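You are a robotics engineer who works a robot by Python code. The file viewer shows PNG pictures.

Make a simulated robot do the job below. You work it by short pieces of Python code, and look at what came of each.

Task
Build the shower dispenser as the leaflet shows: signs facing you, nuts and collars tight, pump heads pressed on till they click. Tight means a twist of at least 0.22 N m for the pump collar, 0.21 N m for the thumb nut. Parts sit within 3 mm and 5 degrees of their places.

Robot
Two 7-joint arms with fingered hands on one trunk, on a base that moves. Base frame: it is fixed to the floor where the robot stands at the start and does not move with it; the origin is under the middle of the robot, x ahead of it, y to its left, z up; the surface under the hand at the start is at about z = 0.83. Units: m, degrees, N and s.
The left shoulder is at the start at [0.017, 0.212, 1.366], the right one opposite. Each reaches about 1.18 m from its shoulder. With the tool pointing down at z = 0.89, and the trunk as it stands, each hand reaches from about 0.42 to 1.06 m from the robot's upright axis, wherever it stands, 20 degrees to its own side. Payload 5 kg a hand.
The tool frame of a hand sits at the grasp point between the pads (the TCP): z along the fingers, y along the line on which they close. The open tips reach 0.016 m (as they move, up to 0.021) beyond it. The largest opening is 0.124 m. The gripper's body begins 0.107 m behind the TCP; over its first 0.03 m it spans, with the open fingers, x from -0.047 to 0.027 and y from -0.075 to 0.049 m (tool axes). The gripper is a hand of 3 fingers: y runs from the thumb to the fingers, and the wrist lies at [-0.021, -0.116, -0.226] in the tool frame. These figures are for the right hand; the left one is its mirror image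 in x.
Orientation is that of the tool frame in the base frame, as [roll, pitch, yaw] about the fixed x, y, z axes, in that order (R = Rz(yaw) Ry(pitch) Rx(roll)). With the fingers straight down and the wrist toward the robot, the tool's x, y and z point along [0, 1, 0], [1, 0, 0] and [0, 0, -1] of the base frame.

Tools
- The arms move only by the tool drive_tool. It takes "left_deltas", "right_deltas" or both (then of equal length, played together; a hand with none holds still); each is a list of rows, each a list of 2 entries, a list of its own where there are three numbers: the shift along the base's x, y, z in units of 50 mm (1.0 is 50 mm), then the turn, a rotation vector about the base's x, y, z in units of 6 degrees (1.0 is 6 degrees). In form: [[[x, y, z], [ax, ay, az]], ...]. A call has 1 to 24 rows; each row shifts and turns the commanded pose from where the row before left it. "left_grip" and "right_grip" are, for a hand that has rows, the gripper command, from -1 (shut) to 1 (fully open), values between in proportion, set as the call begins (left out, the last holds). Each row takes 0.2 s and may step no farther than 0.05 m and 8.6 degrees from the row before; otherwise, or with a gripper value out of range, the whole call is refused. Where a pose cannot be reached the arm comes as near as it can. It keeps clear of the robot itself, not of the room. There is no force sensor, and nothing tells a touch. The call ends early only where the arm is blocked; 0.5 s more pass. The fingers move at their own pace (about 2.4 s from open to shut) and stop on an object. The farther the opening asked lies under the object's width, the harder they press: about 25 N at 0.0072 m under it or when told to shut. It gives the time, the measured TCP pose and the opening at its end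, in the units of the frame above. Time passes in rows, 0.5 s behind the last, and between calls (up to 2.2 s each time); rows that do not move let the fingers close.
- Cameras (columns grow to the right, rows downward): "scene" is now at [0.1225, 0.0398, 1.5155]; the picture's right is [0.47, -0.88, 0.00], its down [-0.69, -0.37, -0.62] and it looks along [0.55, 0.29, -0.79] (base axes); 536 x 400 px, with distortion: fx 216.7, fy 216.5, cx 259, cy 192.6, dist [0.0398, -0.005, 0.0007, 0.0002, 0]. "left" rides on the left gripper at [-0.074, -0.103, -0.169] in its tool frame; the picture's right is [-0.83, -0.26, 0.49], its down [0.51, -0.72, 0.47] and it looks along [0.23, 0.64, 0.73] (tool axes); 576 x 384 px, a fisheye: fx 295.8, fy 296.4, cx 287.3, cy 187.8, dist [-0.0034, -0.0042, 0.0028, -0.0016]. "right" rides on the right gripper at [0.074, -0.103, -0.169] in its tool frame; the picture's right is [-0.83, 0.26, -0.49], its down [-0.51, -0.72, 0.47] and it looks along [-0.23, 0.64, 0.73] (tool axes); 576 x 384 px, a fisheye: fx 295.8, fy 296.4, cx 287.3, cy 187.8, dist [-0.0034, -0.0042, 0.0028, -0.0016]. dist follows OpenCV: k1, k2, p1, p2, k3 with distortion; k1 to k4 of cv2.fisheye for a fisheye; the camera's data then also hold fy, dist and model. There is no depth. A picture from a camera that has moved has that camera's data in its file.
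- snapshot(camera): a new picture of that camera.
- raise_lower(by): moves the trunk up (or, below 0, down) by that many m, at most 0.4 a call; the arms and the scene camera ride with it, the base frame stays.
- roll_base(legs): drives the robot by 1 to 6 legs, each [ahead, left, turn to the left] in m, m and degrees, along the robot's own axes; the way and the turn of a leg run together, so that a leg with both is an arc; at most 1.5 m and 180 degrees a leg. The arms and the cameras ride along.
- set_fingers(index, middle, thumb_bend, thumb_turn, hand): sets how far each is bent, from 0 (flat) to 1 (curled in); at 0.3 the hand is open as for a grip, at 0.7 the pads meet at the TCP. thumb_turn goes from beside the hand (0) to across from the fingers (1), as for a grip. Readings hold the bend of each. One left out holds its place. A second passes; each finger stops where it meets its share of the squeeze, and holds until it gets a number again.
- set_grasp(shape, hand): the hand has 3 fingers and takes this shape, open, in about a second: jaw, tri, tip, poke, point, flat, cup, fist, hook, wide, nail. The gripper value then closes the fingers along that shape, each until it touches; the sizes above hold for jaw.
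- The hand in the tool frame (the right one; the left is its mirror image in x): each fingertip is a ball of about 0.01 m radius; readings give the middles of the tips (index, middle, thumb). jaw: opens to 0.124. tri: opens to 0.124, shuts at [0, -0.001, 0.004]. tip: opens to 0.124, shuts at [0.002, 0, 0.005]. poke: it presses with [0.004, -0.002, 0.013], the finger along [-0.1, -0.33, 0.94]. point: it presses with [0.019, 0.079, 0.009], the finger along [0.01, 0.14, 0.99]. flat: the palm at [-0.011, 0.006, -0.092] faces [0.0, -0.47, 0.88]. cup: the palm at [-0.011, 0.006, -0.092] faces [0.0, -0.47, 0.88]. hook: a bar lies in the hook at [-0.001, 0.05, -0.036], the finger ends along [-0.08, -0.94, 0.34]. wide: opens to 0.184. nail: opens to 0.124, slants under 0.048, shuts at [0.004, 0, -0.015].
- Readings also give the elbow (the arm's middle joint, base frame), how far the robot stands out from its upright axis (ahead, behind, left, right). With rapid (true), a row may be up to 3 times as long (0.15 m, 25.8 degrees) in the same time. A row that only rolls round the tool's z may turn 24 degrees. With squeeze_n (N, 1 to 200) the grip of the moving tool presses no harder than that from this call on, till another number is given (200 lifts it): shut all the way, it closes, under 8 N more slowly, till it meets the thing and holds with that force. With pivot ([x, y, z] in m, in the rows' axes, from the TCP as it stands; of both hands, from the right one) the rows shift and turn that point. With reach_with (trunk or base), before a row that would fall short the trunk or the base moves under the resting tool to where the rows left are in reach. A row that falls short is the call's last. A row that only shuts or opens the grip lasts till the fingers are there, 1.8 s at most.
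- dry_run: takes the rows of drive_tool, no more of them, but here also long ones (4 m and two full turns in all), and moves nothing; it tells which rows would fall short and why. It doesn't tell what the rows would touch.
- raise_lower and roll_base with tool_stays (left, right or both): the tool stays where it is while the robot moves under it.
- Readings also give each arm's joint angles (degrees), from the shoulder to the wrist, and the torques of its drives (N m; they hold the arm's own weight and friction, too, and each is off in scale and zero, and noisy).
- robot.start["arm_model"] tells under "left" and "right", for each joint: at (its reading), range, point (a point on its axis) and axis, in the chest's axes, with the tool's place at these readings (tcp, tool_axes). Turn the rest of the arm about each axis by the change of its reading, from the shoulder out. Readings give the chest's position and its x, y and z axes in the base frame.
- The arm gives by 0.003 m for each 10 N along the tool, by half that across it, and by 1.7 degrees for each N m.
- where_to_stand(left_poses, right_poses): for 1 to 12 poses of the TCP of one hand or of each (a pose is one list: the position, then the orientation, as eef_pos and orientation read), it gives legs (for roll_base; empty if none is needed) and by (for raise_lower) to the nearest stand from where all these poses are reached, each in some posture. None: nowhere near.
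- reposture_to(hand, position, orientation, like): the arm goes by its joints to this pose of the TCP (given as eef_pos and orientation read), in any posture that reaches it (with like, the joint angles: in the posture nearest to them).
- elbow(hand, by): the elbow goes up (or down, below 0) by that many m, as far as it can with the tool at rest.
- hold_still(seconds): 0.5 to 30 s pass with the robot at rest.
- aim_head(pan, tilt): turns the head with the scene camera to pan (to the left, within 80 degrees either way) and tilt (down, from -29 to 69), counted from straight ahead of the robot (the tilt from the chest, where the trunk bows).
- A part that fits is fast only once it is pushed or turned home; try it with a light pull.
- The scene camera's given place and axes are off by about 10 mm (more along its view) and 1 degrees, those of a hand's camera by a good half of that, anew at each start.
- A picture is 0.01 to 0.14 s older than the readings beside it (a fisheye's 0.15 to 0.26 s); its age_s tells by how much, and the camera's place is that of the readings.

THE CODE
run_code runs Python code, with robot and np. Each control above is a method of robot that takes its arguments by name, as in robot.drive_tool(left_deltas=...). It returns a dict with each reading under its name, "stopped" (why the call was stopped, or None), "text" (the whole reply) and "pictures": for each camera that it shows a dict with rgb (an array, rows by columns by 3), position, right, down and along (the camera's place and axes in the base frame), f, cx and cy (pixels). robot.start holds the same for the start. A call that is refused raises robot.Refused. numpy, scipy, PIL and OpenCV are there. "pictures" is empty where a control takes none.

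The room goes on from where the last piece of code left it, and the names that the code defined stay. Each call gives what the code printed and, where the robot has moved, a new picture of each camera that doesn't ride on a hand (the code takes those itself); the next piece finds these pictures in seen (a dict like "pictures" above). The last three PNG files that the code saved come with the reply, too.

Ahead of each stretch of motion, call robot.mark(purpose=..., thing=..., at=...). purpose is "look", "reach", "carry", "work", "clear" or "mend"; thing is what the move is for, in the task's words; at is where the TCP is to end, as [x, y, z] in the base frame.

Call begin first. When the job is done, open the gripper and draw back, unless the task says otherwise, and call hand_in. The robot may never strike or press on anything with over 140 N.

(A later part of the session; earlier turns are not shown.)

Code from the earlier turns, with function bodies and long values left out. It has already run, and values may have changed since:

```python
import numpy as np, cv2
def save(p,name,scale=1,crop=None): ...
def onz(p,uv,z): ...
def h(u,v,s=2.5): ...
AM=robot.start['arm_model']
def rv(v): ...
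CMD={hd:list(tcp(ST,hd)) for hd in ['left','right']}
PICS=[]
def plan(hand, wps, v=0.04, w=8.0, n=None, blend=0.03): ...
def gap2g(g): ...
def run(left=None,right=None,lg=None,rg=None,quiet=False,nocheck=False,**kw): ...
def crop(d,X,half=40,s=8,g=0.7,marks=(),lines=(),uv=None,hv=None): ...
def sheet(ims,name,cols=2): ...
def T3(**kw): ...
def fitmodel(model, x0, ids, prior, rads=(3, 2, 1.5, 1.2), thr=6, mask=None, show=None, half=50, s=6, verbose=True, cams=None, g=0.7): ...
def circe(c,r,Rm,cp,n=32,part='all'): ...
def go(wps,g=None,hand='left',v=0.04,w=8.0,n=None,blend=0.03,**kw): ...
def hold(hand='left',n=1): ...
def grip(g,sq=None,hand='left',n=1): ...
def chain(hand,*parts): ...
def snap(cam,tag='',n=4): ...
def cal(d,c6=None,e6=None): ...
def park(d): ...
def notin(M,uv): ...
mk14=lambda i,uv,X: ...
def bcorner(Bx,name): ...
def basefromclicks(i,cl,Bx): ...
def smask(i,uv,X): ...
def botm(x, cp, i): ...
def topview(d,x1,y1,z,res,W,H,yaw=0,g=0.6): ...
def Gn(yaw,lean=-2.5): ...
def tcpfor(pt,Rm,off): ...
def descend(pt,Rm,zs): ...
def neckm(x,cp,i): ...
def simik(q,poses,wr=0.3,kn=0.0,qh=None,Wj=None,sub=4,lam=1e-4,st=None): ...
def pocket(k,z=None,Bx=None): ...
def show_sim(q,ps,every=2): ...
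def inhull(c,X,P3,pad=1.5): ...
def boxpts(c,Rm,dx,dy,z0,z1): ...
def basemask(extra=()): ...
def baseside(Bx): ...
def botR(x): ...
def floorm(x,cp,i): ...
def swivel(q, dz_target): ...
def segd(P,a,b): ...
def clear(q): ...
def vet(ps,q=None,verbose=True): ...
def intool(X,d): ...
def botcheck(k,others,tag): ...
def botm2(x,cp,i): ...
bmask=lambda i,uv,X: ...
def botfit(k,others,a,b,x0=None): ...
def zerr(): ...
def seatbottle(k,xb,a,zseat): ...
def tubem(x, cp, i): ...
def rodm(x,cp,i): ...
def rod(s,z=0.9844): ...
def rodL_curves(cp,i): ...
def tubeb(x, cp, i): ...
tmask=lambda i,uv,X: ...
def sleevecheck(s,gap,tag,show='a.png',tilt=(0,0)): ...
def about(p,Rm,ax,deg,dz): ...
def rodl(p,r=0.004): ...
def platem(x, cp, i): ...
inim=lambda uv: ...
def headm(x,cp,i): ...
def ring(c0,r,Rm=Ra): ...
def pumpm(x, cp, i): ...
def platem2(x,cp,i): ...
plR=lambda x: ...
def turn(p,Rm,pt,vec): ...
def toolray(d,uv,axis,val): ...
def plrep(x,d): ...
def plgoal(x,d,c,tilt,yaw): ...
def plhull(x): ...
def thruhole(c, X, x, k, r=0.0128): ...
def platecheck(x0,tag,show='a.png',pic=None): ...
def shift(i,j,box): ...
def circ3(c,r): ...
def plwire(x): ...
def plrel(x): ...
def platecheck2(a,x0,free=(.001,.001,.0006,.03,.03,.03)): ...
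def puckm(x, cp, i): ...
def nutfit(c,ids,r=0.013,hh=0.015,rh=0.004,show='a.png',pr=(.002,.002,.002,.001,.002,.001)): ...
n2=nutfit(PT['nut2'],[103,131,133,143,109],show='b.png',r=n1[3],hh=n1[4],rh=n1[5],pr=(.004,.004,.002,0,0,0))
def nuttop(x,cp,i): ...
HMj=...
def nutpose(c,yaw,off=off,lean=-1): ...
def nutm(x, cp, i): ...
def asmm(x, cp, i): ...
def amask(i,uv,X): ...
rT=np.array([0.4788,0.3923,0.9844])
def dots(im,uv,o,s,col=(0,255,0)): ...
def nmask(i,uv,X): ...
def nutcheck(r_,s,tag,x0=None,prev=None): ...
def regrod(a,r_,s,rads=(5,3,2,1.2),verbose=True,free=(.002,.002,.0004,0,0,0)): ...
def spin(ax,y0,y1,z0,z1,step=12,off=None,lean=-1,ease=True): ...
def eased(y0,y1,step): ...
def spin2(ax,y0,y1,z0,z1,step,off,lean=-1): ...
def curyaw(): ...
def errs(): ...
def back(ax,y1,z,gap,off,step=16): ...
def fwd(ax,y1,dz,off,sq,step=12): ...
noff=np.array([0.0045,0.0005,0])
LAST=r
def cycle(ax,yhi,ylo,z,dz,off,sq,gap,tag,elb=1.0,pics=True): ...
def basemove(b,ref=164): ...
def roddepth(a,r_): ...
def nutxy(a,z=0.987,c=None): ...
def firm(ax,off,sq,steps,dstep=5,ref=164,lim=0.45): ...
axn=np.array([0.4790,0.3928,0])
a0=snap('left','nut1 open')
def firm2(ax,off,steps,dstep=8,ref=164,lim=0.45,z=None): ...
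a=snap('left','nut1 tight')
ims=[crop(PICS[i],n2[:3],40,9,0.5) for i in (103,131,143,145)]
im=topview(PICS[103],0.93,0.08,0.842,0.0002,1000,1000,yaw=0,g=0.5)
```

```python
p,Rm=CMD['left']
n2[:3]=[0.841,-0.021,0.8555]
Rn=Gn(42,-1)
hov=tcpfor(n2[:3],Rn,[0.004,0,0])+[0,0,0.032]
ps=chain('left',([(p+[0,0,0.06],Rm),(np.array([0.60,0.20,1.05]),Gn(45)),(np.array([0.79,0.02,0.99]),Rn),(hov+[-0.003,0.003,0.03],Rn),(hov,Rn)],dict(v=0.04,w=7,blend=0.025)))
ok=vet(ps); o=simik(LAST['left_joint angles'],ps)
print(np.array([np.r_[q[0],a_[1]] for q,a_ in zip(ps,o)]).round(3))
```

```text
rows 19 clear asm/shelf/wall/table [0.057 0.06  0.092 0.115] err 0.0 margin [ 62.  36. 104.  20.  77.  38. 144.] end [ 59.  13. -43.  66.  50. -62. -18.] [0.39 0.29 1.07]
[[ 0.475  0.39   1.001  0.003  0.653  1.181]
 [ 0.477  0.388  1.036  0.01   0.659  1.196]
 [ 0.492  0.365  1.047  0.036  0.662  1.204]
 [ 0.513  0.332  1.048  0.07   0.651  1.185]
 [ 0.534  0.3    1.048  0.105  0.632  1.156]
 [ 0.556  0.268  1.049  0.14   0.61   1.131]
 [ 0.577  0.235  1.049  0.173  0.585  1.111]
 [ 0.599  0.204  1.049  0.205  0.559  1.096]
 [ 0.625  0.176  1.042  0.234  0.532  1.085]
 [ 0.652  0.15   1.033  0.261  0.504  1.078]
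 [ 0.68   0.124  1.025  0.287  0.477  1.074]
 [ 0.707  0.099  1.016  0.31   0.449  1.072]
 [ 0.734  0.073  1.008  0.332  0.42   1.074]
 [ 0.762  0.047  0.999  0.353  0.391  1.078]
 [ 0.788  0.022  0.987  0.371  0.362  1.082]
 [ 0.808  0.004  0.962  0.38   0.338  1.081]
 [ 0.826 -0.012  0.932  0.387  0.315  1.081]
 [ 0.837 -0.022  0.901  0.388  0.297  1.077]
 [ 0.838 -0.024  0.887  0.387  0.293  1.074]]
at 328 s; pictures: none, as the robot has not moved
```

```python
robot.mark(purpose='clear',thing='thumb nut 1',at=list(ps[1][0]))
run(hold('left',1)+[(p+[0,0,0.004],Rm)]+ps[:2],lg=gap2g(0.032),quiet=True)
a1=snap('left','nut1 done'); b1=park(snap('right','nut1 done'))
robot.mark(purpose='reach',thing='thumb nut 2',at=list(hov-[0,0,0.031]))
run(ps[2:]+[ps[-1]])
print(LAST['left_fingertips'])
a=snap('left','over nut 2'); b=park(snap('right','over nut 2'))
save(a,'a.png',2.5); sheet([crop(b1,rT,25,14,0.6),crop(b,n2[:3]+[0,0,0.02],35,10,0.6)],'b.png')
```

```text
pic 240 left nut1 done
pic 241 right nut1 done
left t 334.0 pos [ 0.838  -0.0226  0.8901] err mm [-0.   1.1  2.6] ori [179.1, 0.2, 42.2] err [-0.06  0.22  0.2 ] gap 0.0341 elbow [0.3887, 0.293, 1.0744]
[[-0.0077, 0.0255, 0.0052], [0.0159, 0.0259, 0.0045], [-0.002, -0.0267, 0.0026]]
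pic 242 left over nut 2
pic 243 right over nut 2
at 334 s; pictures: scene, a.png, b.png
```

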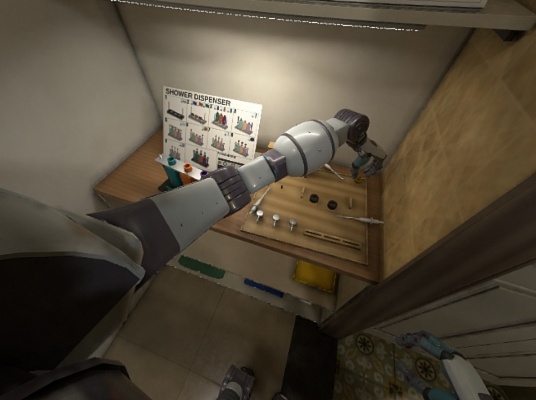

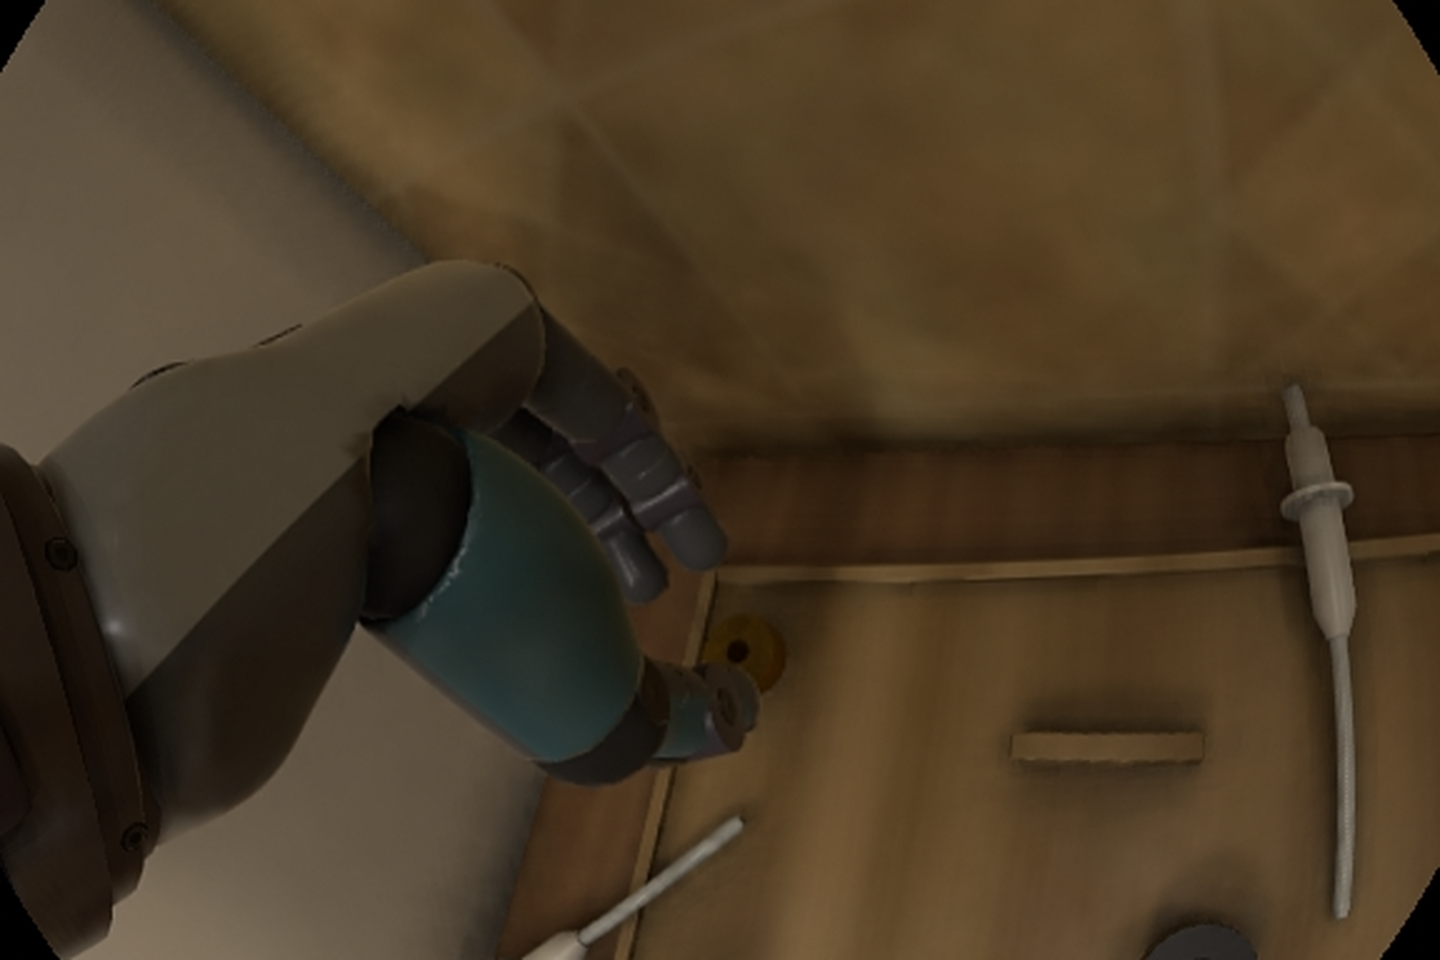

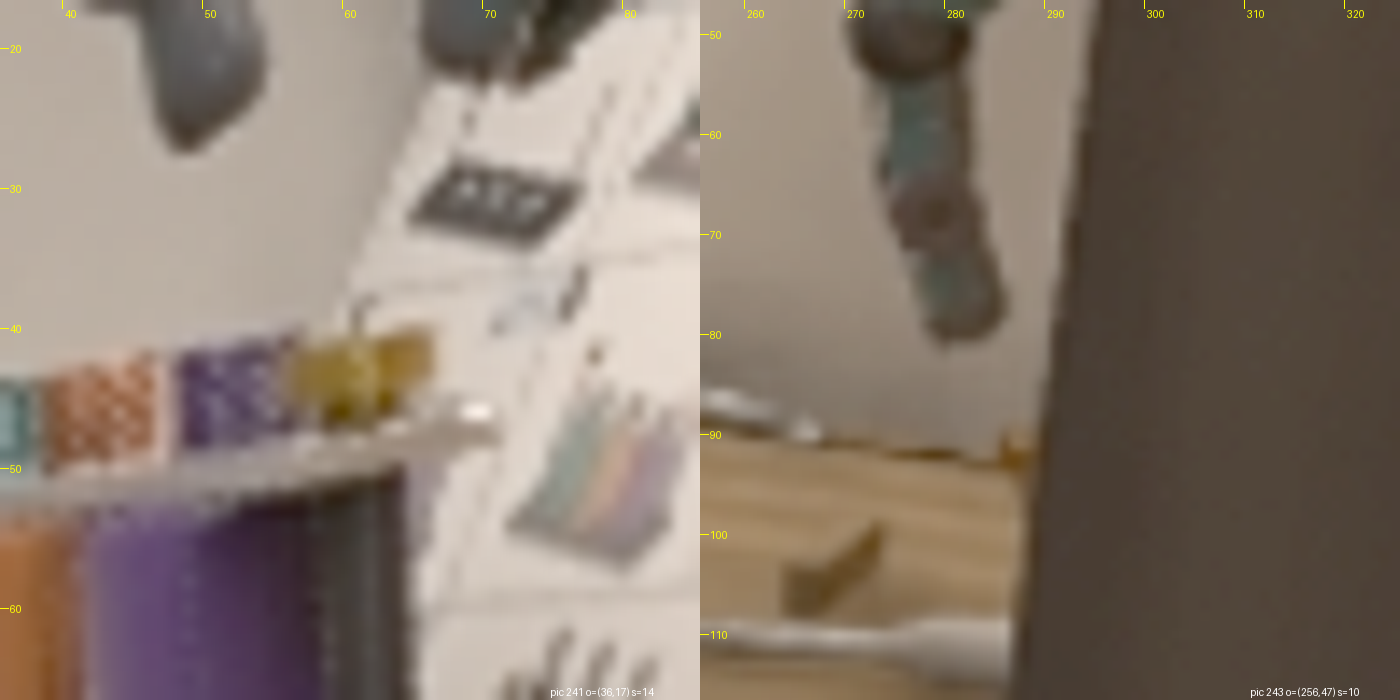

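```python
X=T3(p242=h(737,650),p103=(450.2,79.6),p131=(384.8,54.0),p145=(337.3,17.3),p143=(353.2,11.9))
print(intool(X,a))
X=onz(cal(a),np.array(h(737,650)),0.8555)
x=fitmodel(nuttop,np.r_[X,0.0134,0.01,0.0041],[a['id']],[.002,.002,.0005,0,0,0],rads=(2,1.2),thr=1.5,mask=lambda i,uv,X:notin(HMj,uv),show='a.png',half=30,s=14,g=0.45)
print(intool(x[:3],a)); n2[:3]=x[:3]
```

```text
[ 0.842  -0.0217  0.8539] [[-1.2, 0.6], [0.8, -0.1], [-0.3, 0.2], [-0.2, -0.8], [0.6, 0.9]]
[0.004  0.0012 0.036 ]
fit [ 0.8398 -0.022   0.8555  0.0134  0.01    0.0041] 
 sd [0.0004 0.0002 0.0005 0.     0.     0.    ] n [43] med px 0.15
[ 0.0021 -0.0001  0.0344]
at 334 s; pictures: a.png
```

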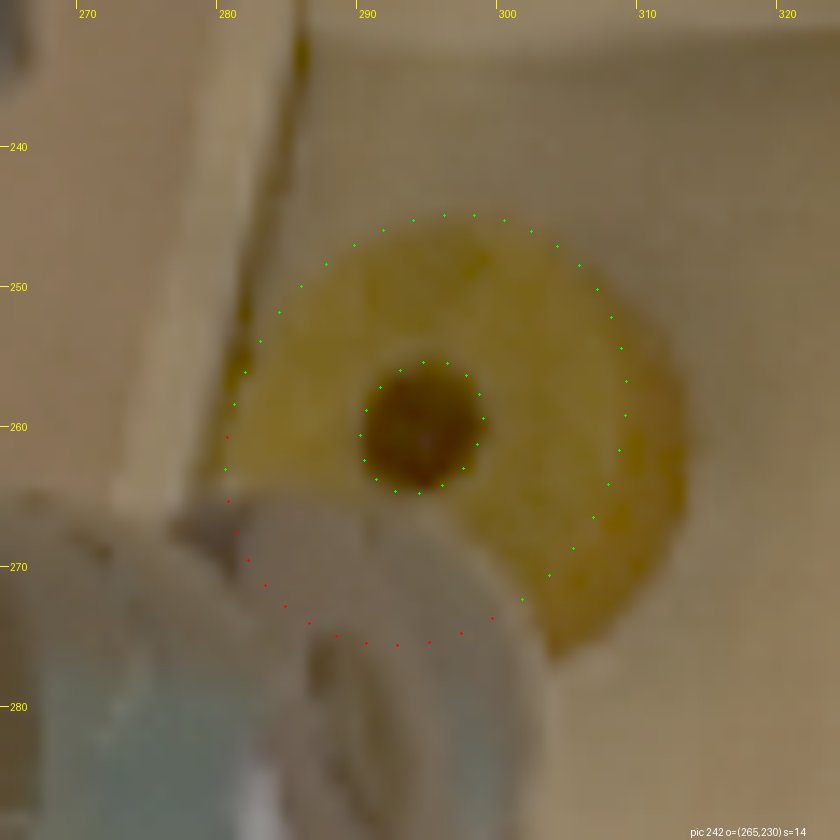

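```python
p,Rm=CMD['left']; e=np.array([0.0029,0.0005,0.035])
tg=p+Rm@(e-np.array([0.0033,0.0,0.0008]))
go([(np.r_[tg[:2],tg[2]+0.02],Rm),(tg,Rm)],v=0.012,blend=0.003)
print(LAST['left_fingertips'])
if zerr()<0.0055:
    r=grip(0,sq=20,n=2)
a=snap('left','nut 2 gripped')
sheet([crop(a,n2[:3],40,10,0.45)],'b.png')
```

```text
left t 335.1 pos [ 0.8389 -0.0254  0.8578] err mm [ 0.4 -0.6  4.5] ori [178.8, 0.2, 42.1] err [-0.28  0.01  0.1 ] gap 0.0346 elbow [0.3832, 0.2845, 1.0657]
[[-0.0077, 0.0255, 0.0052], [0.0159, 0.0259, 0.0045], [-0.002, -0.0267, 0.0026]]
left t 337.2 pos [ 0.8405 -0.0248  0.8547] err mm [ 2.  -0.   1.4] ori [179.0, 0.1, 42.1] err [-0.07  0.07  0.1 ] gap 0.0187 elbow [0.3838, 0.2857, 1.0632]
tips [[-0.0076, 0.0156, 0.0049], [0.0153, 0.0175, 0.0052], [0.0, -0.0215, 0.0036]] bend [0.66, 0.65, 0.62, 1.0]
pic 244 left nut 2 gripped
at 337 s; pictures: scene, b.png
```

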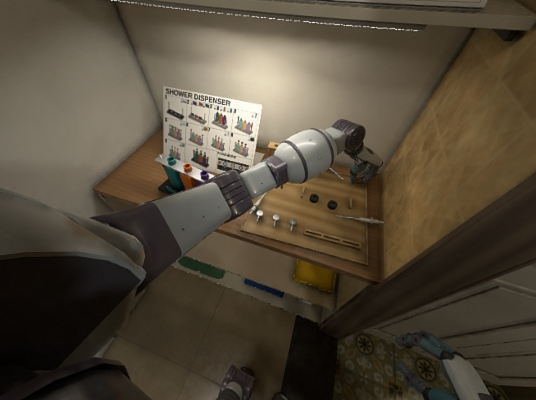

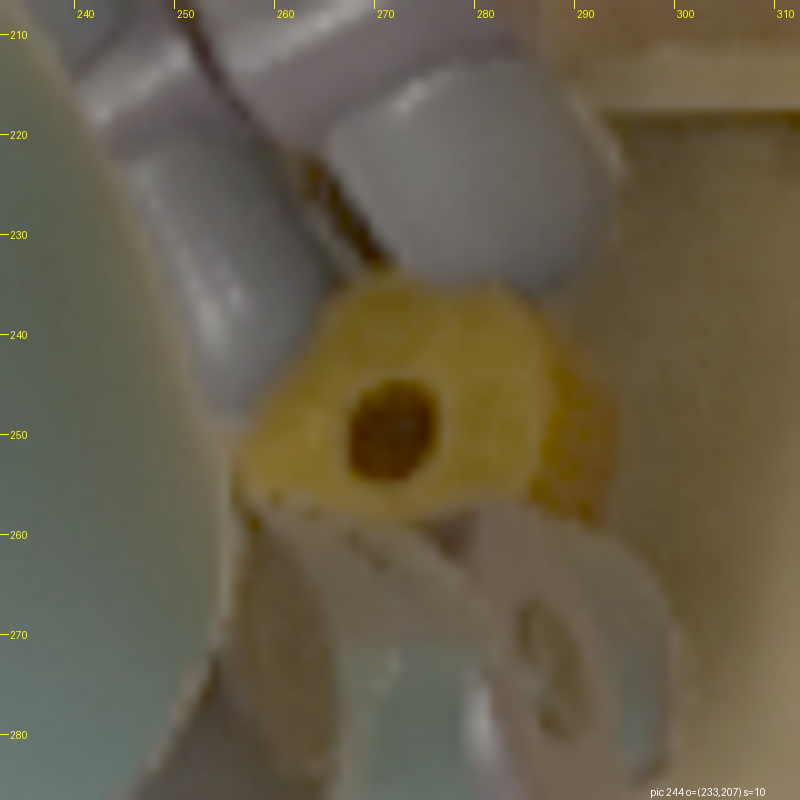

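```python
p,Rm=CMD['left']; off2=np.array([0.0045,-0.001,0.0])
rL=np.array([0.4812,0.6424,0.9844])
c=np.r_[rL[:2],1.011]
robot.mark(purpose='carry',thing='thumb nut 2',at=list(nutpose(c,95,off2)[0]-[0,0,0.018]))
ps=chain('left',([(p+[-0.004,0.004,0.06],Rm),nutpose(np.array([0.76,0.04,1.0]),48,off2),nutpose(np.array([0.56,0.28,1.05]),70,off2),nutpose(c+[0.008,-0.06,0.04],92,off2),nutpose(c+[0,0,0.025],95,off2)],dict(v=0.045,w=7.5,blend=0.025)),([nutpose(c,95,off2)],dict(v=0.009,blend=0.002)))
if vet(ps):
    run(ps+[ps[-1]]); print(LAST['left_fingertips'])
    a=snap('left','nut 2 over rod'); b=park(snap('right','nut 2 over rod'))
    save(a,'a.png',2.5)
    sheet([crop(a,c,50,7,0.5,marks=[c,rL]),crop(b,c-[0,0,0.01],25,14,0.6,marks=[c,rL])],'b.png')
```

```text
rows 25 clear asm/shelf/wall/table [0.055 0.066 0.098 0.11 ] err 0.0 margin [ 50.  35. 104.  15. 103.  34. 149.] end [-16.  56.  36. 112.  60. -68.   6.] [-0.07  0.62  1.13]
left t 342.9 pos [0.4845 0.6378 1.012 ] err mm [ 1.9 -0.2  1. ] ori [179.0, 0.1, 94.8] err [-0.1  -0.01 -0.2 ] gap 0.0 elbow [-0.0672, 0.6219, 1.1285]
[[-0.0076, 0.0065, 0.0044], [0.0157, 0.004, 0.0029], [0.0013, -0.0059, 0.0017]]
pic 245 left nut 2 over rod
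pic 246 right nut 2 over rod
at 343 s; pictures: scene, a.png, b.png
```

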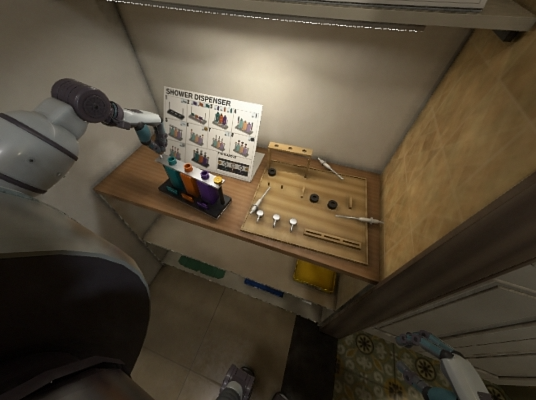

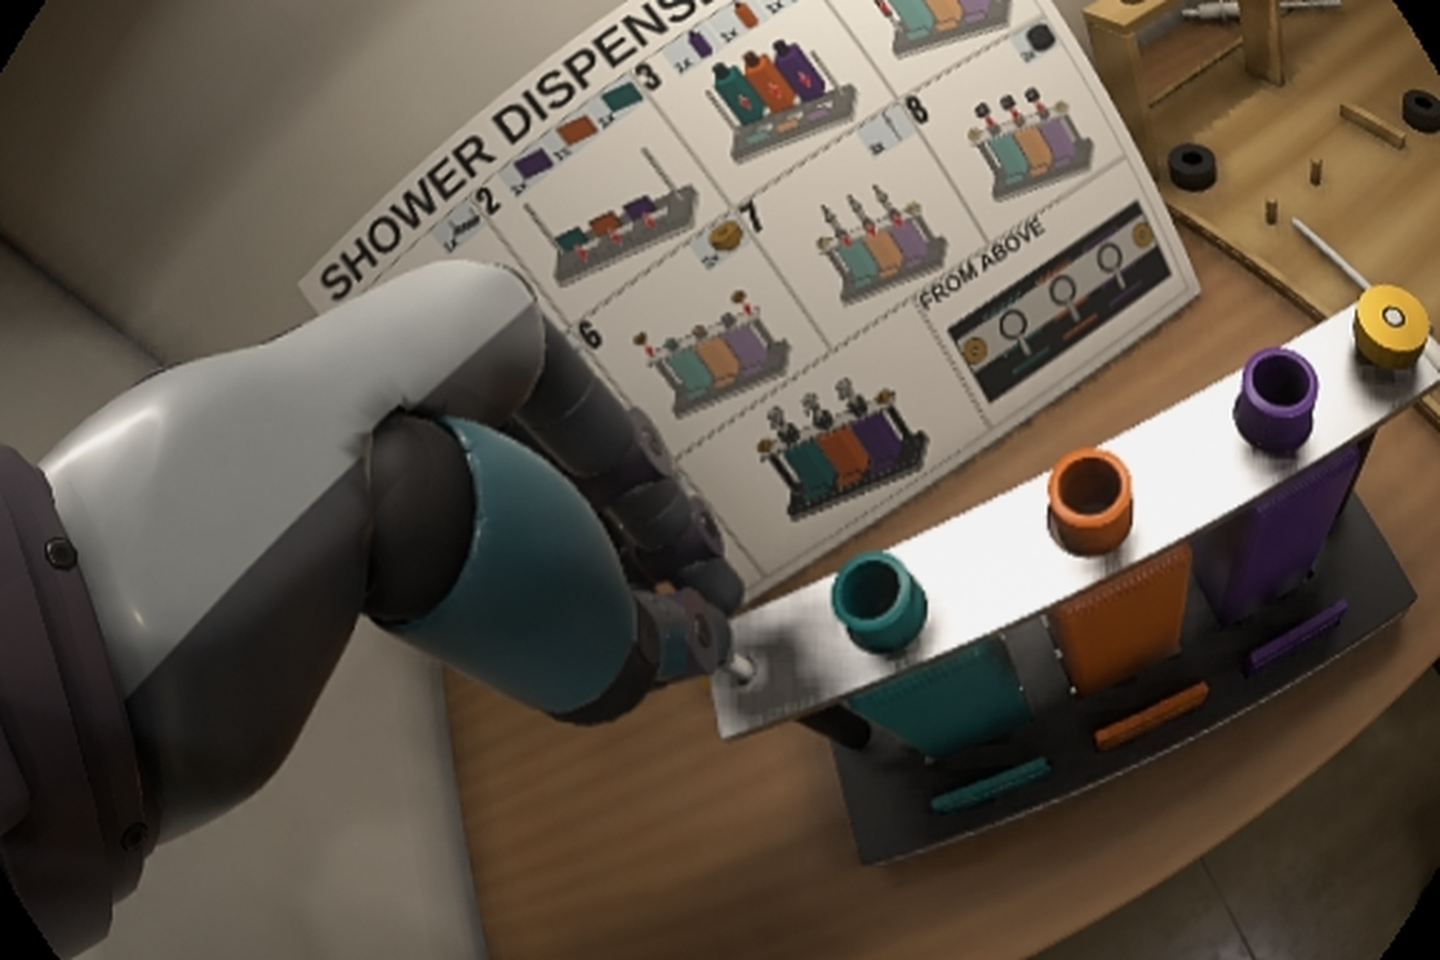

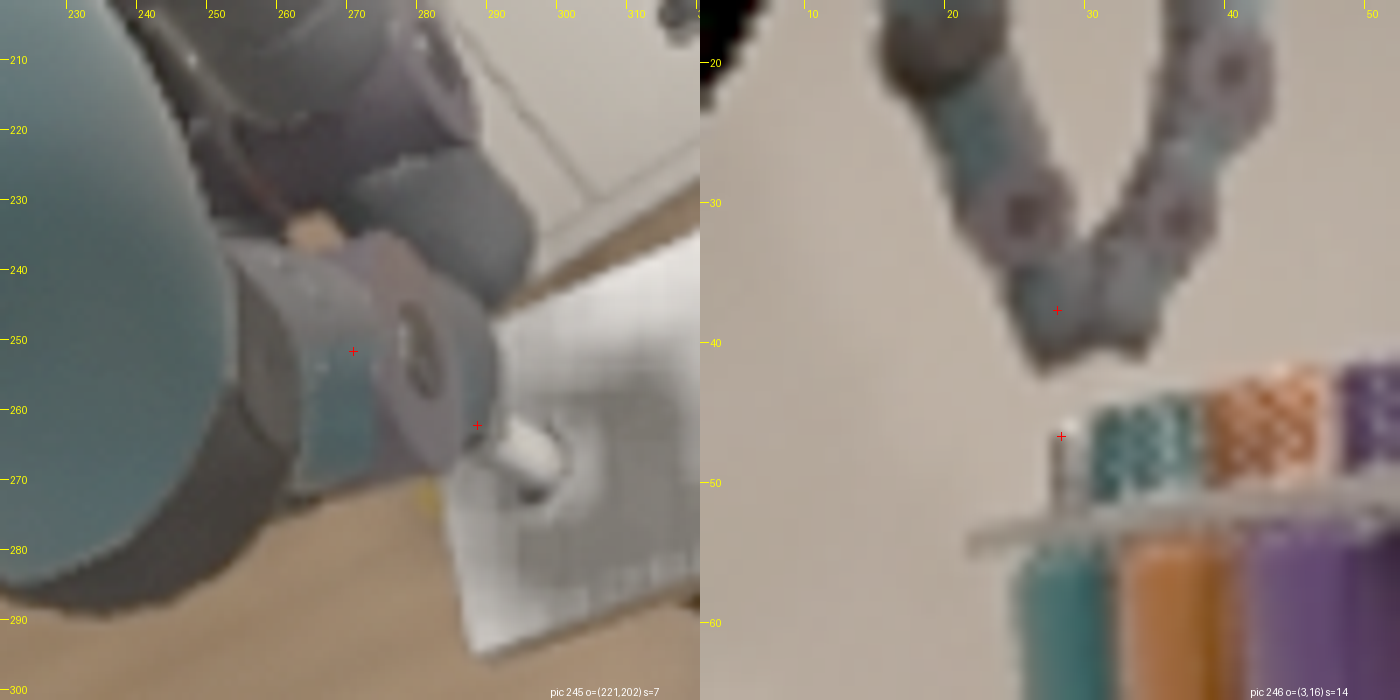

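```python
print(onz(cal(a),np.array([281.5,272.0]),0.845))
s=snap('scene','find nut',n=4)
X=onz(cal(a),np.array([281.5,272.0]),0.845)
sheet([crop(a,X,25,14,0.6),crop(s,X,50,7,0.6,marks=[X]),crop(b,X,35,10,0.6,marks=[X])],'a.png')
save(s,'b.png',2.7)
```

```text
[0.543 0.721 0.845]
pic 247 scene find nut
at 343 s; pictures: a.png, b.png
```

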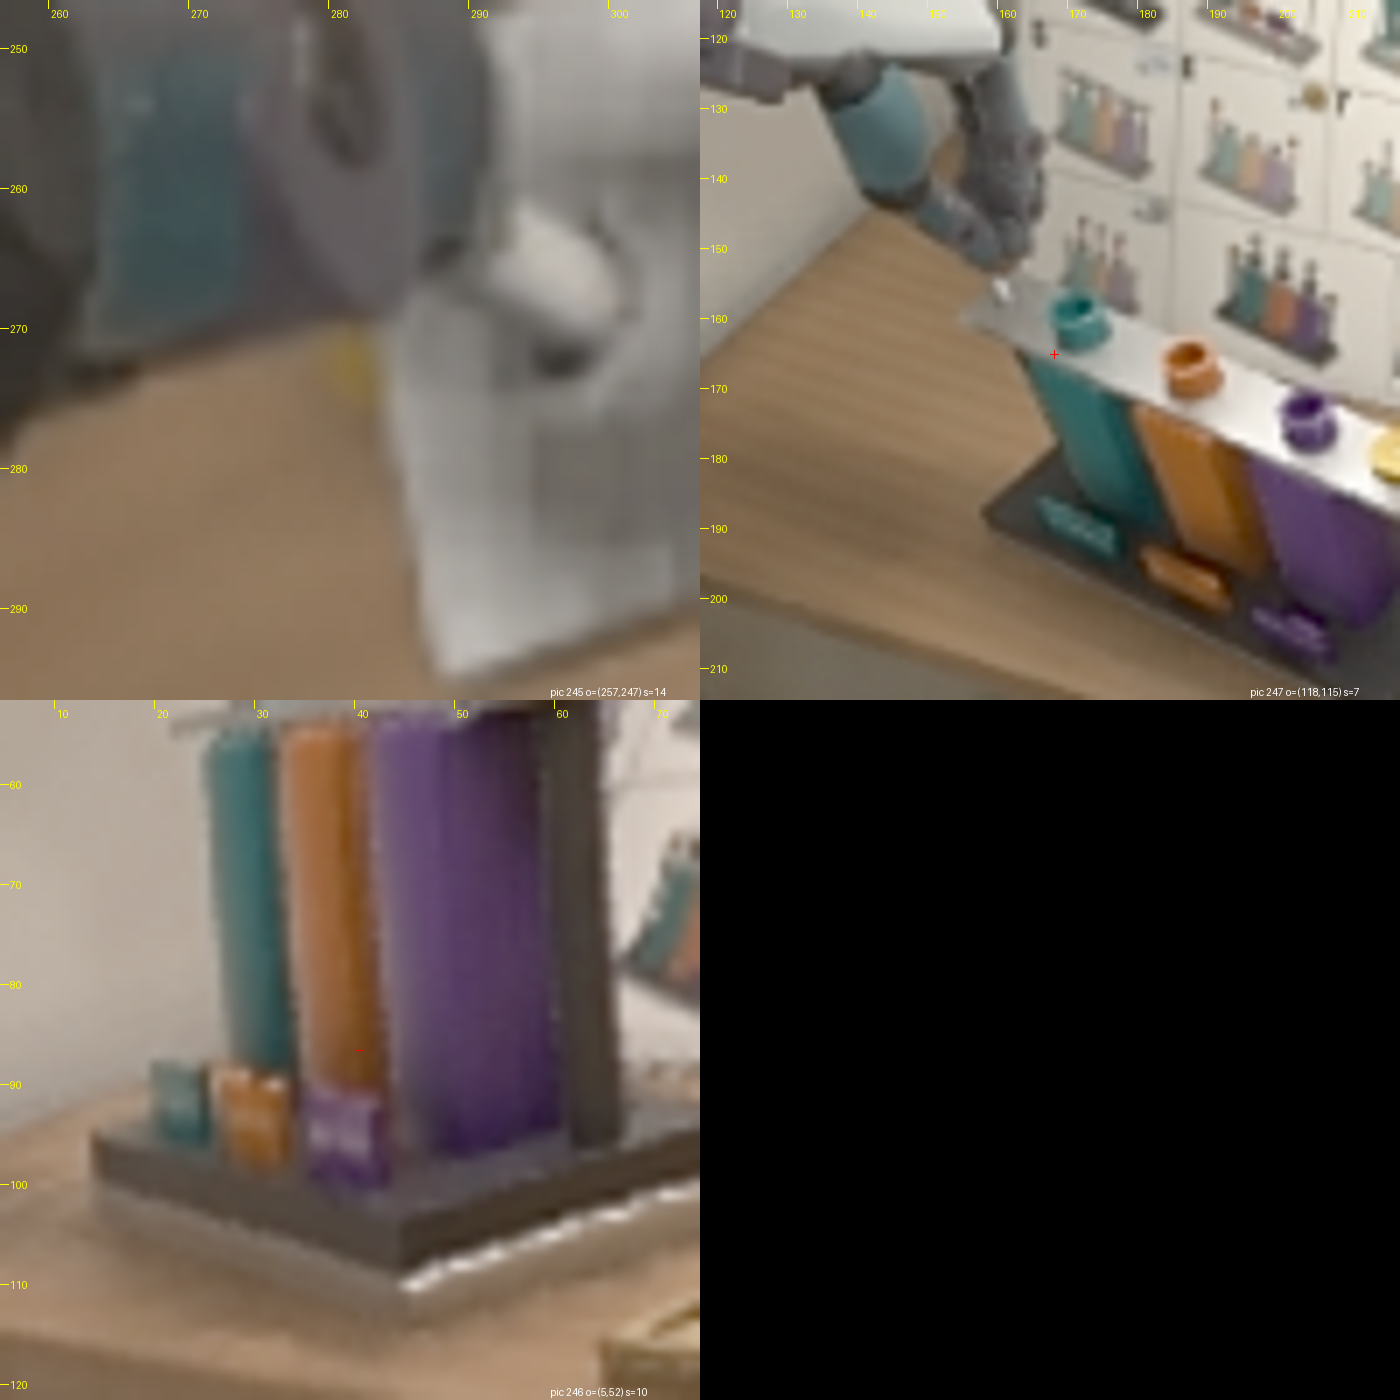

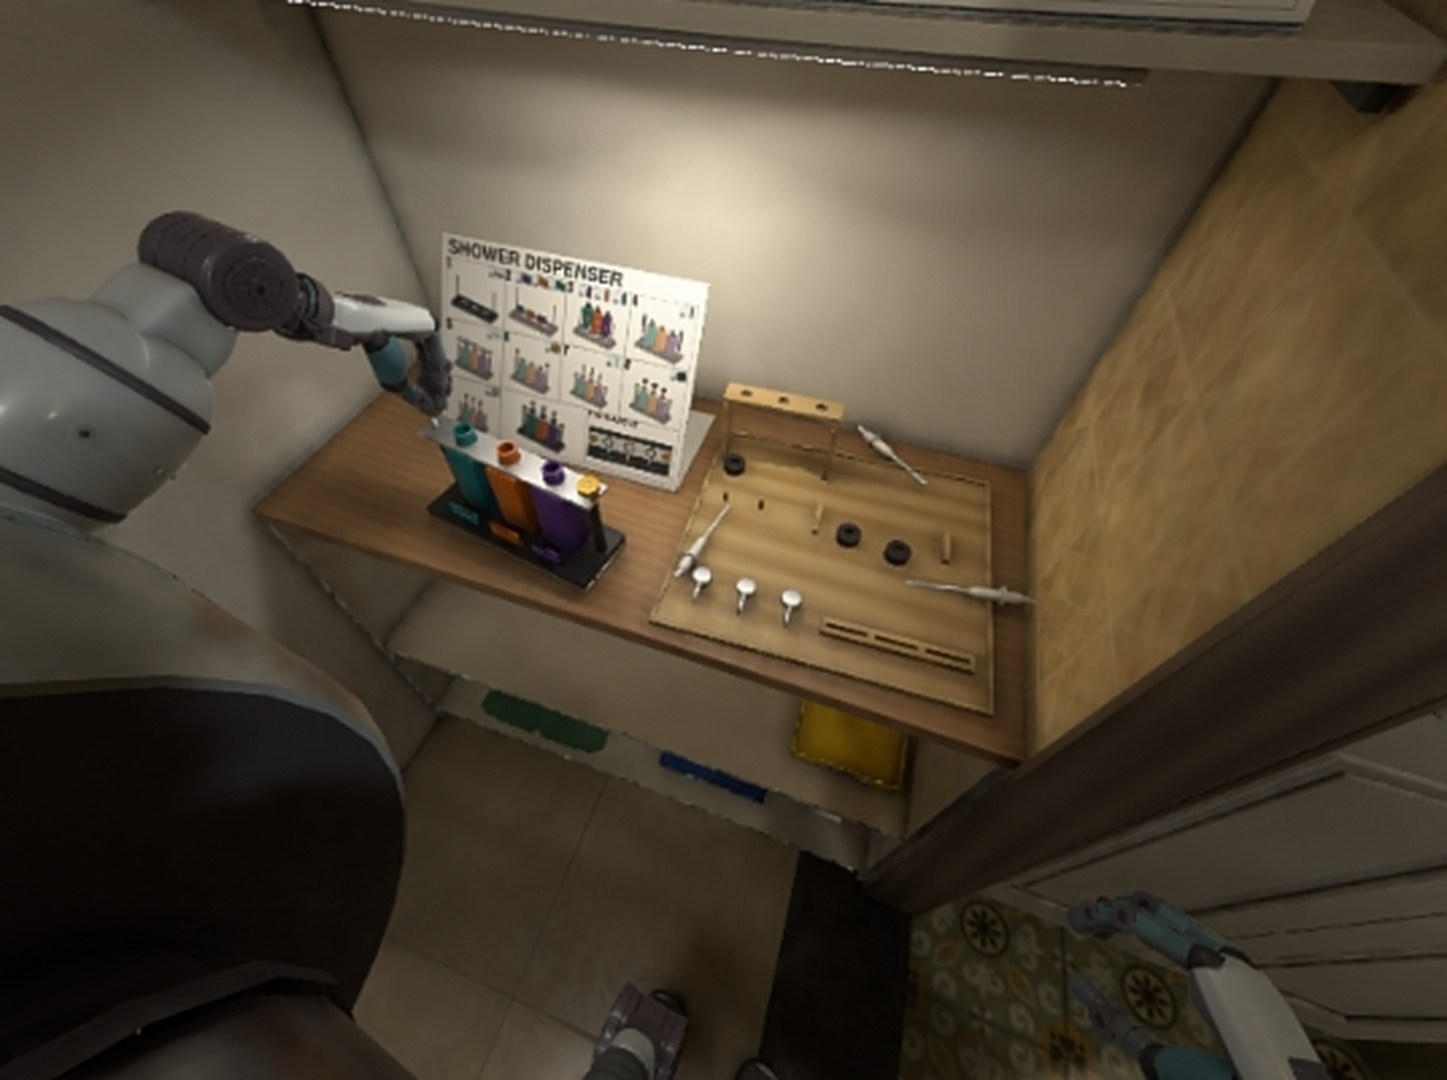

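```python
p,Rm=CMD['left']
tg=np.array([0.525,0.735,0.93])
robot.mark(purpose='mend',thing='thumb nut 2',at=[0.545,0.725,0.85])
ps=chain('left',([(p+[0.012,0.04,0.012],Rm),(np.array([0.52,0.73,0.99]),Gn(105)),(tg,Gn(105))],dict(v=0.025,w=5,blend=0.015)))
if vet(ps):
    run(ps+[ps[-1]],lg=gap2g(0.045))
    a=snap('left','find nut 2'); save(a,'a.png',2.5)
```

```text
rows 9 clear asm/shelf/wall/table [0.117 0.176 0.111 0.208] err 0.0 margin [ 51.  79. 110.  33. 102.  47. 164.] end [ -8.  56.  26.  95.  55. -57.   6.] [-0.03  0.62  1.12]
left t 345.1 pos [0.527  0.7334 0.932 ] err mm [ 2.  -1.6  2. ] ori [177.2, 0.2, 104.7] err [-0.12 -0.34 -0.3 ] gap 0.043 elbow [-0.0286, 0.6161, 1.1156]
pic 248 left find nut 2
at 345 s; pictures: scene, a.png
```

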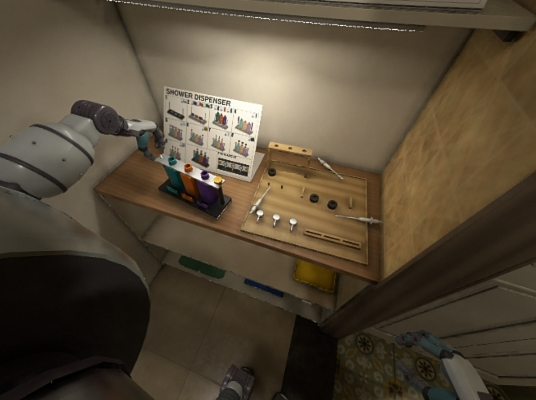

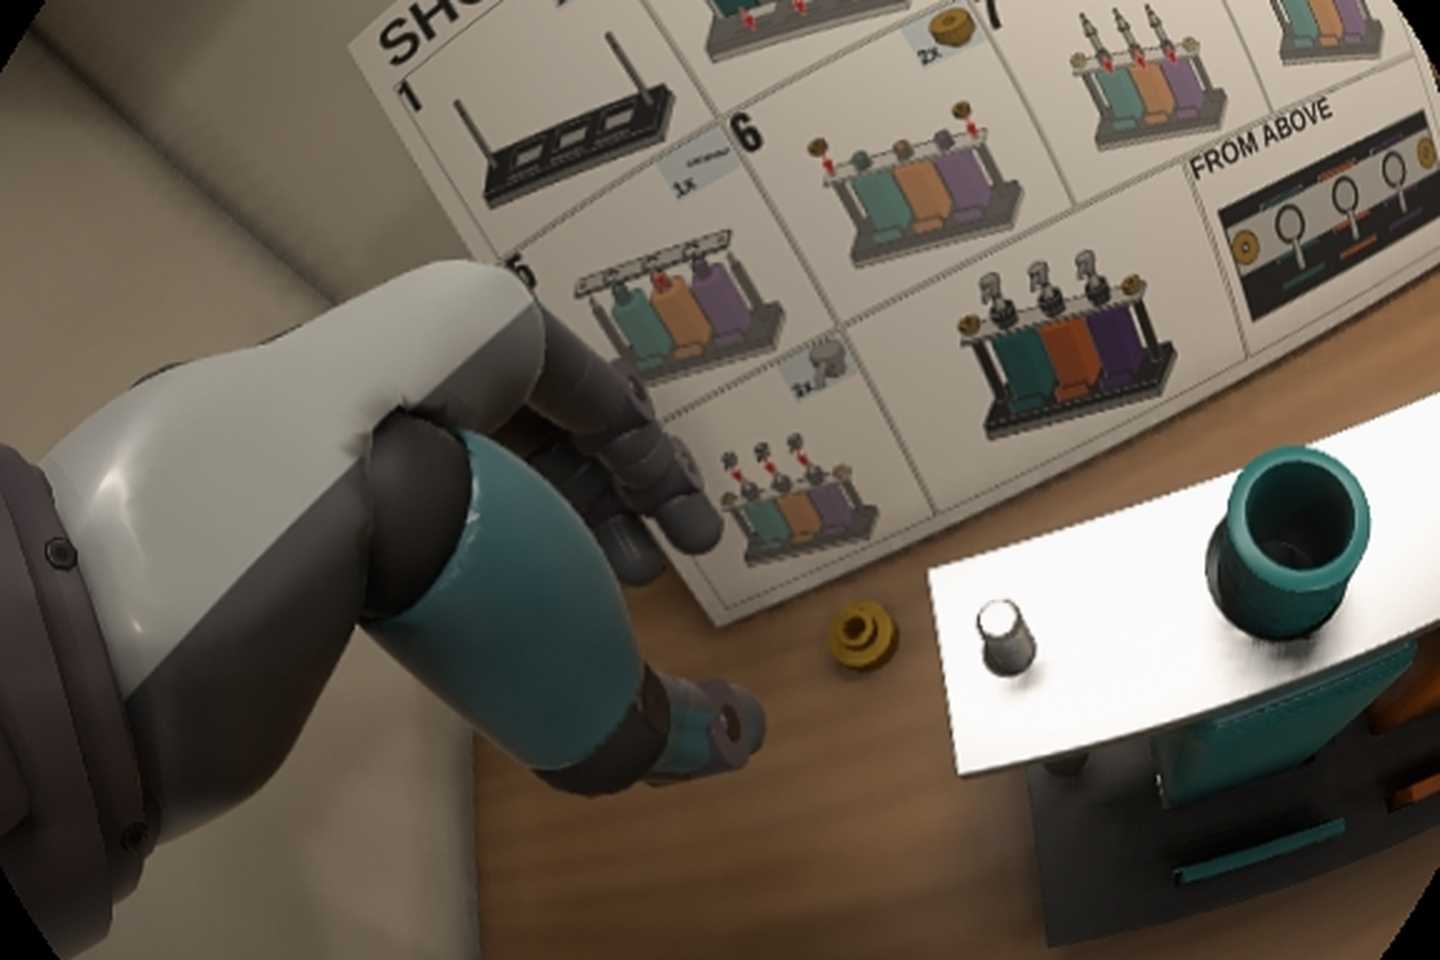

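```python
def invm(x,cp,i):
    b0=np.array(x[:3]); I=np.eye(3)
    return [circe(b0+[0,0,0.0103],0.0134,I,cp,40),circe(b0,0.0134,I,cp,40,'near'),circe(b0+[0,0,x[3]],x[4],I,cp,24),circe(b0+[0,0,x[3]],0.0041,I,cp,14)]
X=onz(cal(a),np.array(h(861,634)),0.84)
xi=fitmodel(invm,np.r_[X[:2],0.830,0.0175,0.0072],[a['id']],[.003,.003,.0007,.001,.0005],rads=(2,1.2),thr=3,show='a.png',half=25,s=16)
E=[onz(cal(a),np.array(h(*q)),0.831) for q in ((720,627),(935,528),(1245,375))]; print(E)
dl=(E[2]-E[0])[:2]; dl/=np.linalg.norm(dl); print('dist to leaflet',np.cross(dl,(xi[:2]-E[0][:2])),np.degrees(np.arctan2(-dl[1],-dl[0])))
def side(hd,xup,el=0):
    z=rv([0,0,hd])@rv([0,el,0])@np.array([1.,0,0]); x=rv([0,0,hd])@rv([0,el,0])@np.array([0,0,1. if xup else -1.]); return np.stack([x,np.cross(z,x),z],1)
lo,hi=np.array(AM['left']['range']).T; print(lo,hi)
def trial(wps,q=None,v=0.04,w=8,show=4):
    ps=plan('left',wps,v=v,w=w,blend=0.02); o=simik(LAST['left_joint angles'] if q is None else q,ps)
    for k in list(range(0,len(o),show))+[len(o)-1]:
        a_=o[k]; print(k,ps[k][0].round(3),a_[0].round(),'elb',a_[1].round(2),'err',round(a_[2],4),'marg',np.minimum(a_[0]-lo,hi-a_[0]).min().round(),clear(a_[0]).round(2))
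    return o
for yw in (10,25,35):
    print(yw); trial([(np.r_[xi[:2],0.90],Gn(yw,0)),(np.r_[xi[:2],0.827],Gn(yw,0))],show=100)
```

```text
fit [0.5485 0.7121 0.83   0.016  0.0073] 
 sd [0.0003 0.0002 0.0007 0.0004 0.0002] n [85] med px 0.13
[array([0.5714, 0.7801, 0.831 ]), array([0.5897, 0.6763, 0.831 ]), array([0.6116, 0.5259, 0.831 ])]
dist to leaflet -0.03323710276002692 98.97565463151825
[ -66.  -23. -147.    2. -164. -115. -172.] [170. 147. 147. 144. 164. 115. 172.]
10
0 [0.526 0.734 0.929] [ -8.  57.  26.  94.  58. -57.   1.] elb [-0.03  0.62  1.12] err 0.0 marg 50.0 [0.12 0.21 0.11 0.21]
14 [0.549 0.712 0.827] [  39.   54.  -12.   46.   88.  -95. -110.] elb [0.18 0.59 1.13] err 0.0 marg 20.0 [0.07 0.24 0.04 0.12]
25
0 [0.526 0.734 0.929] [ -8.  57.  26.  94.  58. -57.   1.] elb [-0.03  0.62  1.12] err 0.0 marg 50.0 [0.12 0.21 0.11 0.21]
12 [0.549 0.712 0.827] [ 30.  55.  -6.  53.  91. -86. -95.] elb [0.14 0.6  1.12] err 0.0 marg 29.0 [0.08 0.25 0.04 0.12]
35
0 [0.526 0.734 0.928] [ -7.  57.  26.  94.  58. -57.   1.] elb [-0.03  0.62  1.12] err 0.0 marg 50.0 [0.12 0.21 0.11 0.21]
11 [0.549 0.712 0.827] [ 24.  56.  -2.  58.  92. -80. -85.] elb [0.12 0.61 1.12] err 0.0 marg 35.0 [0.08 0.25 0.04 0.12]
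at 345 s; pictures: a.png
```

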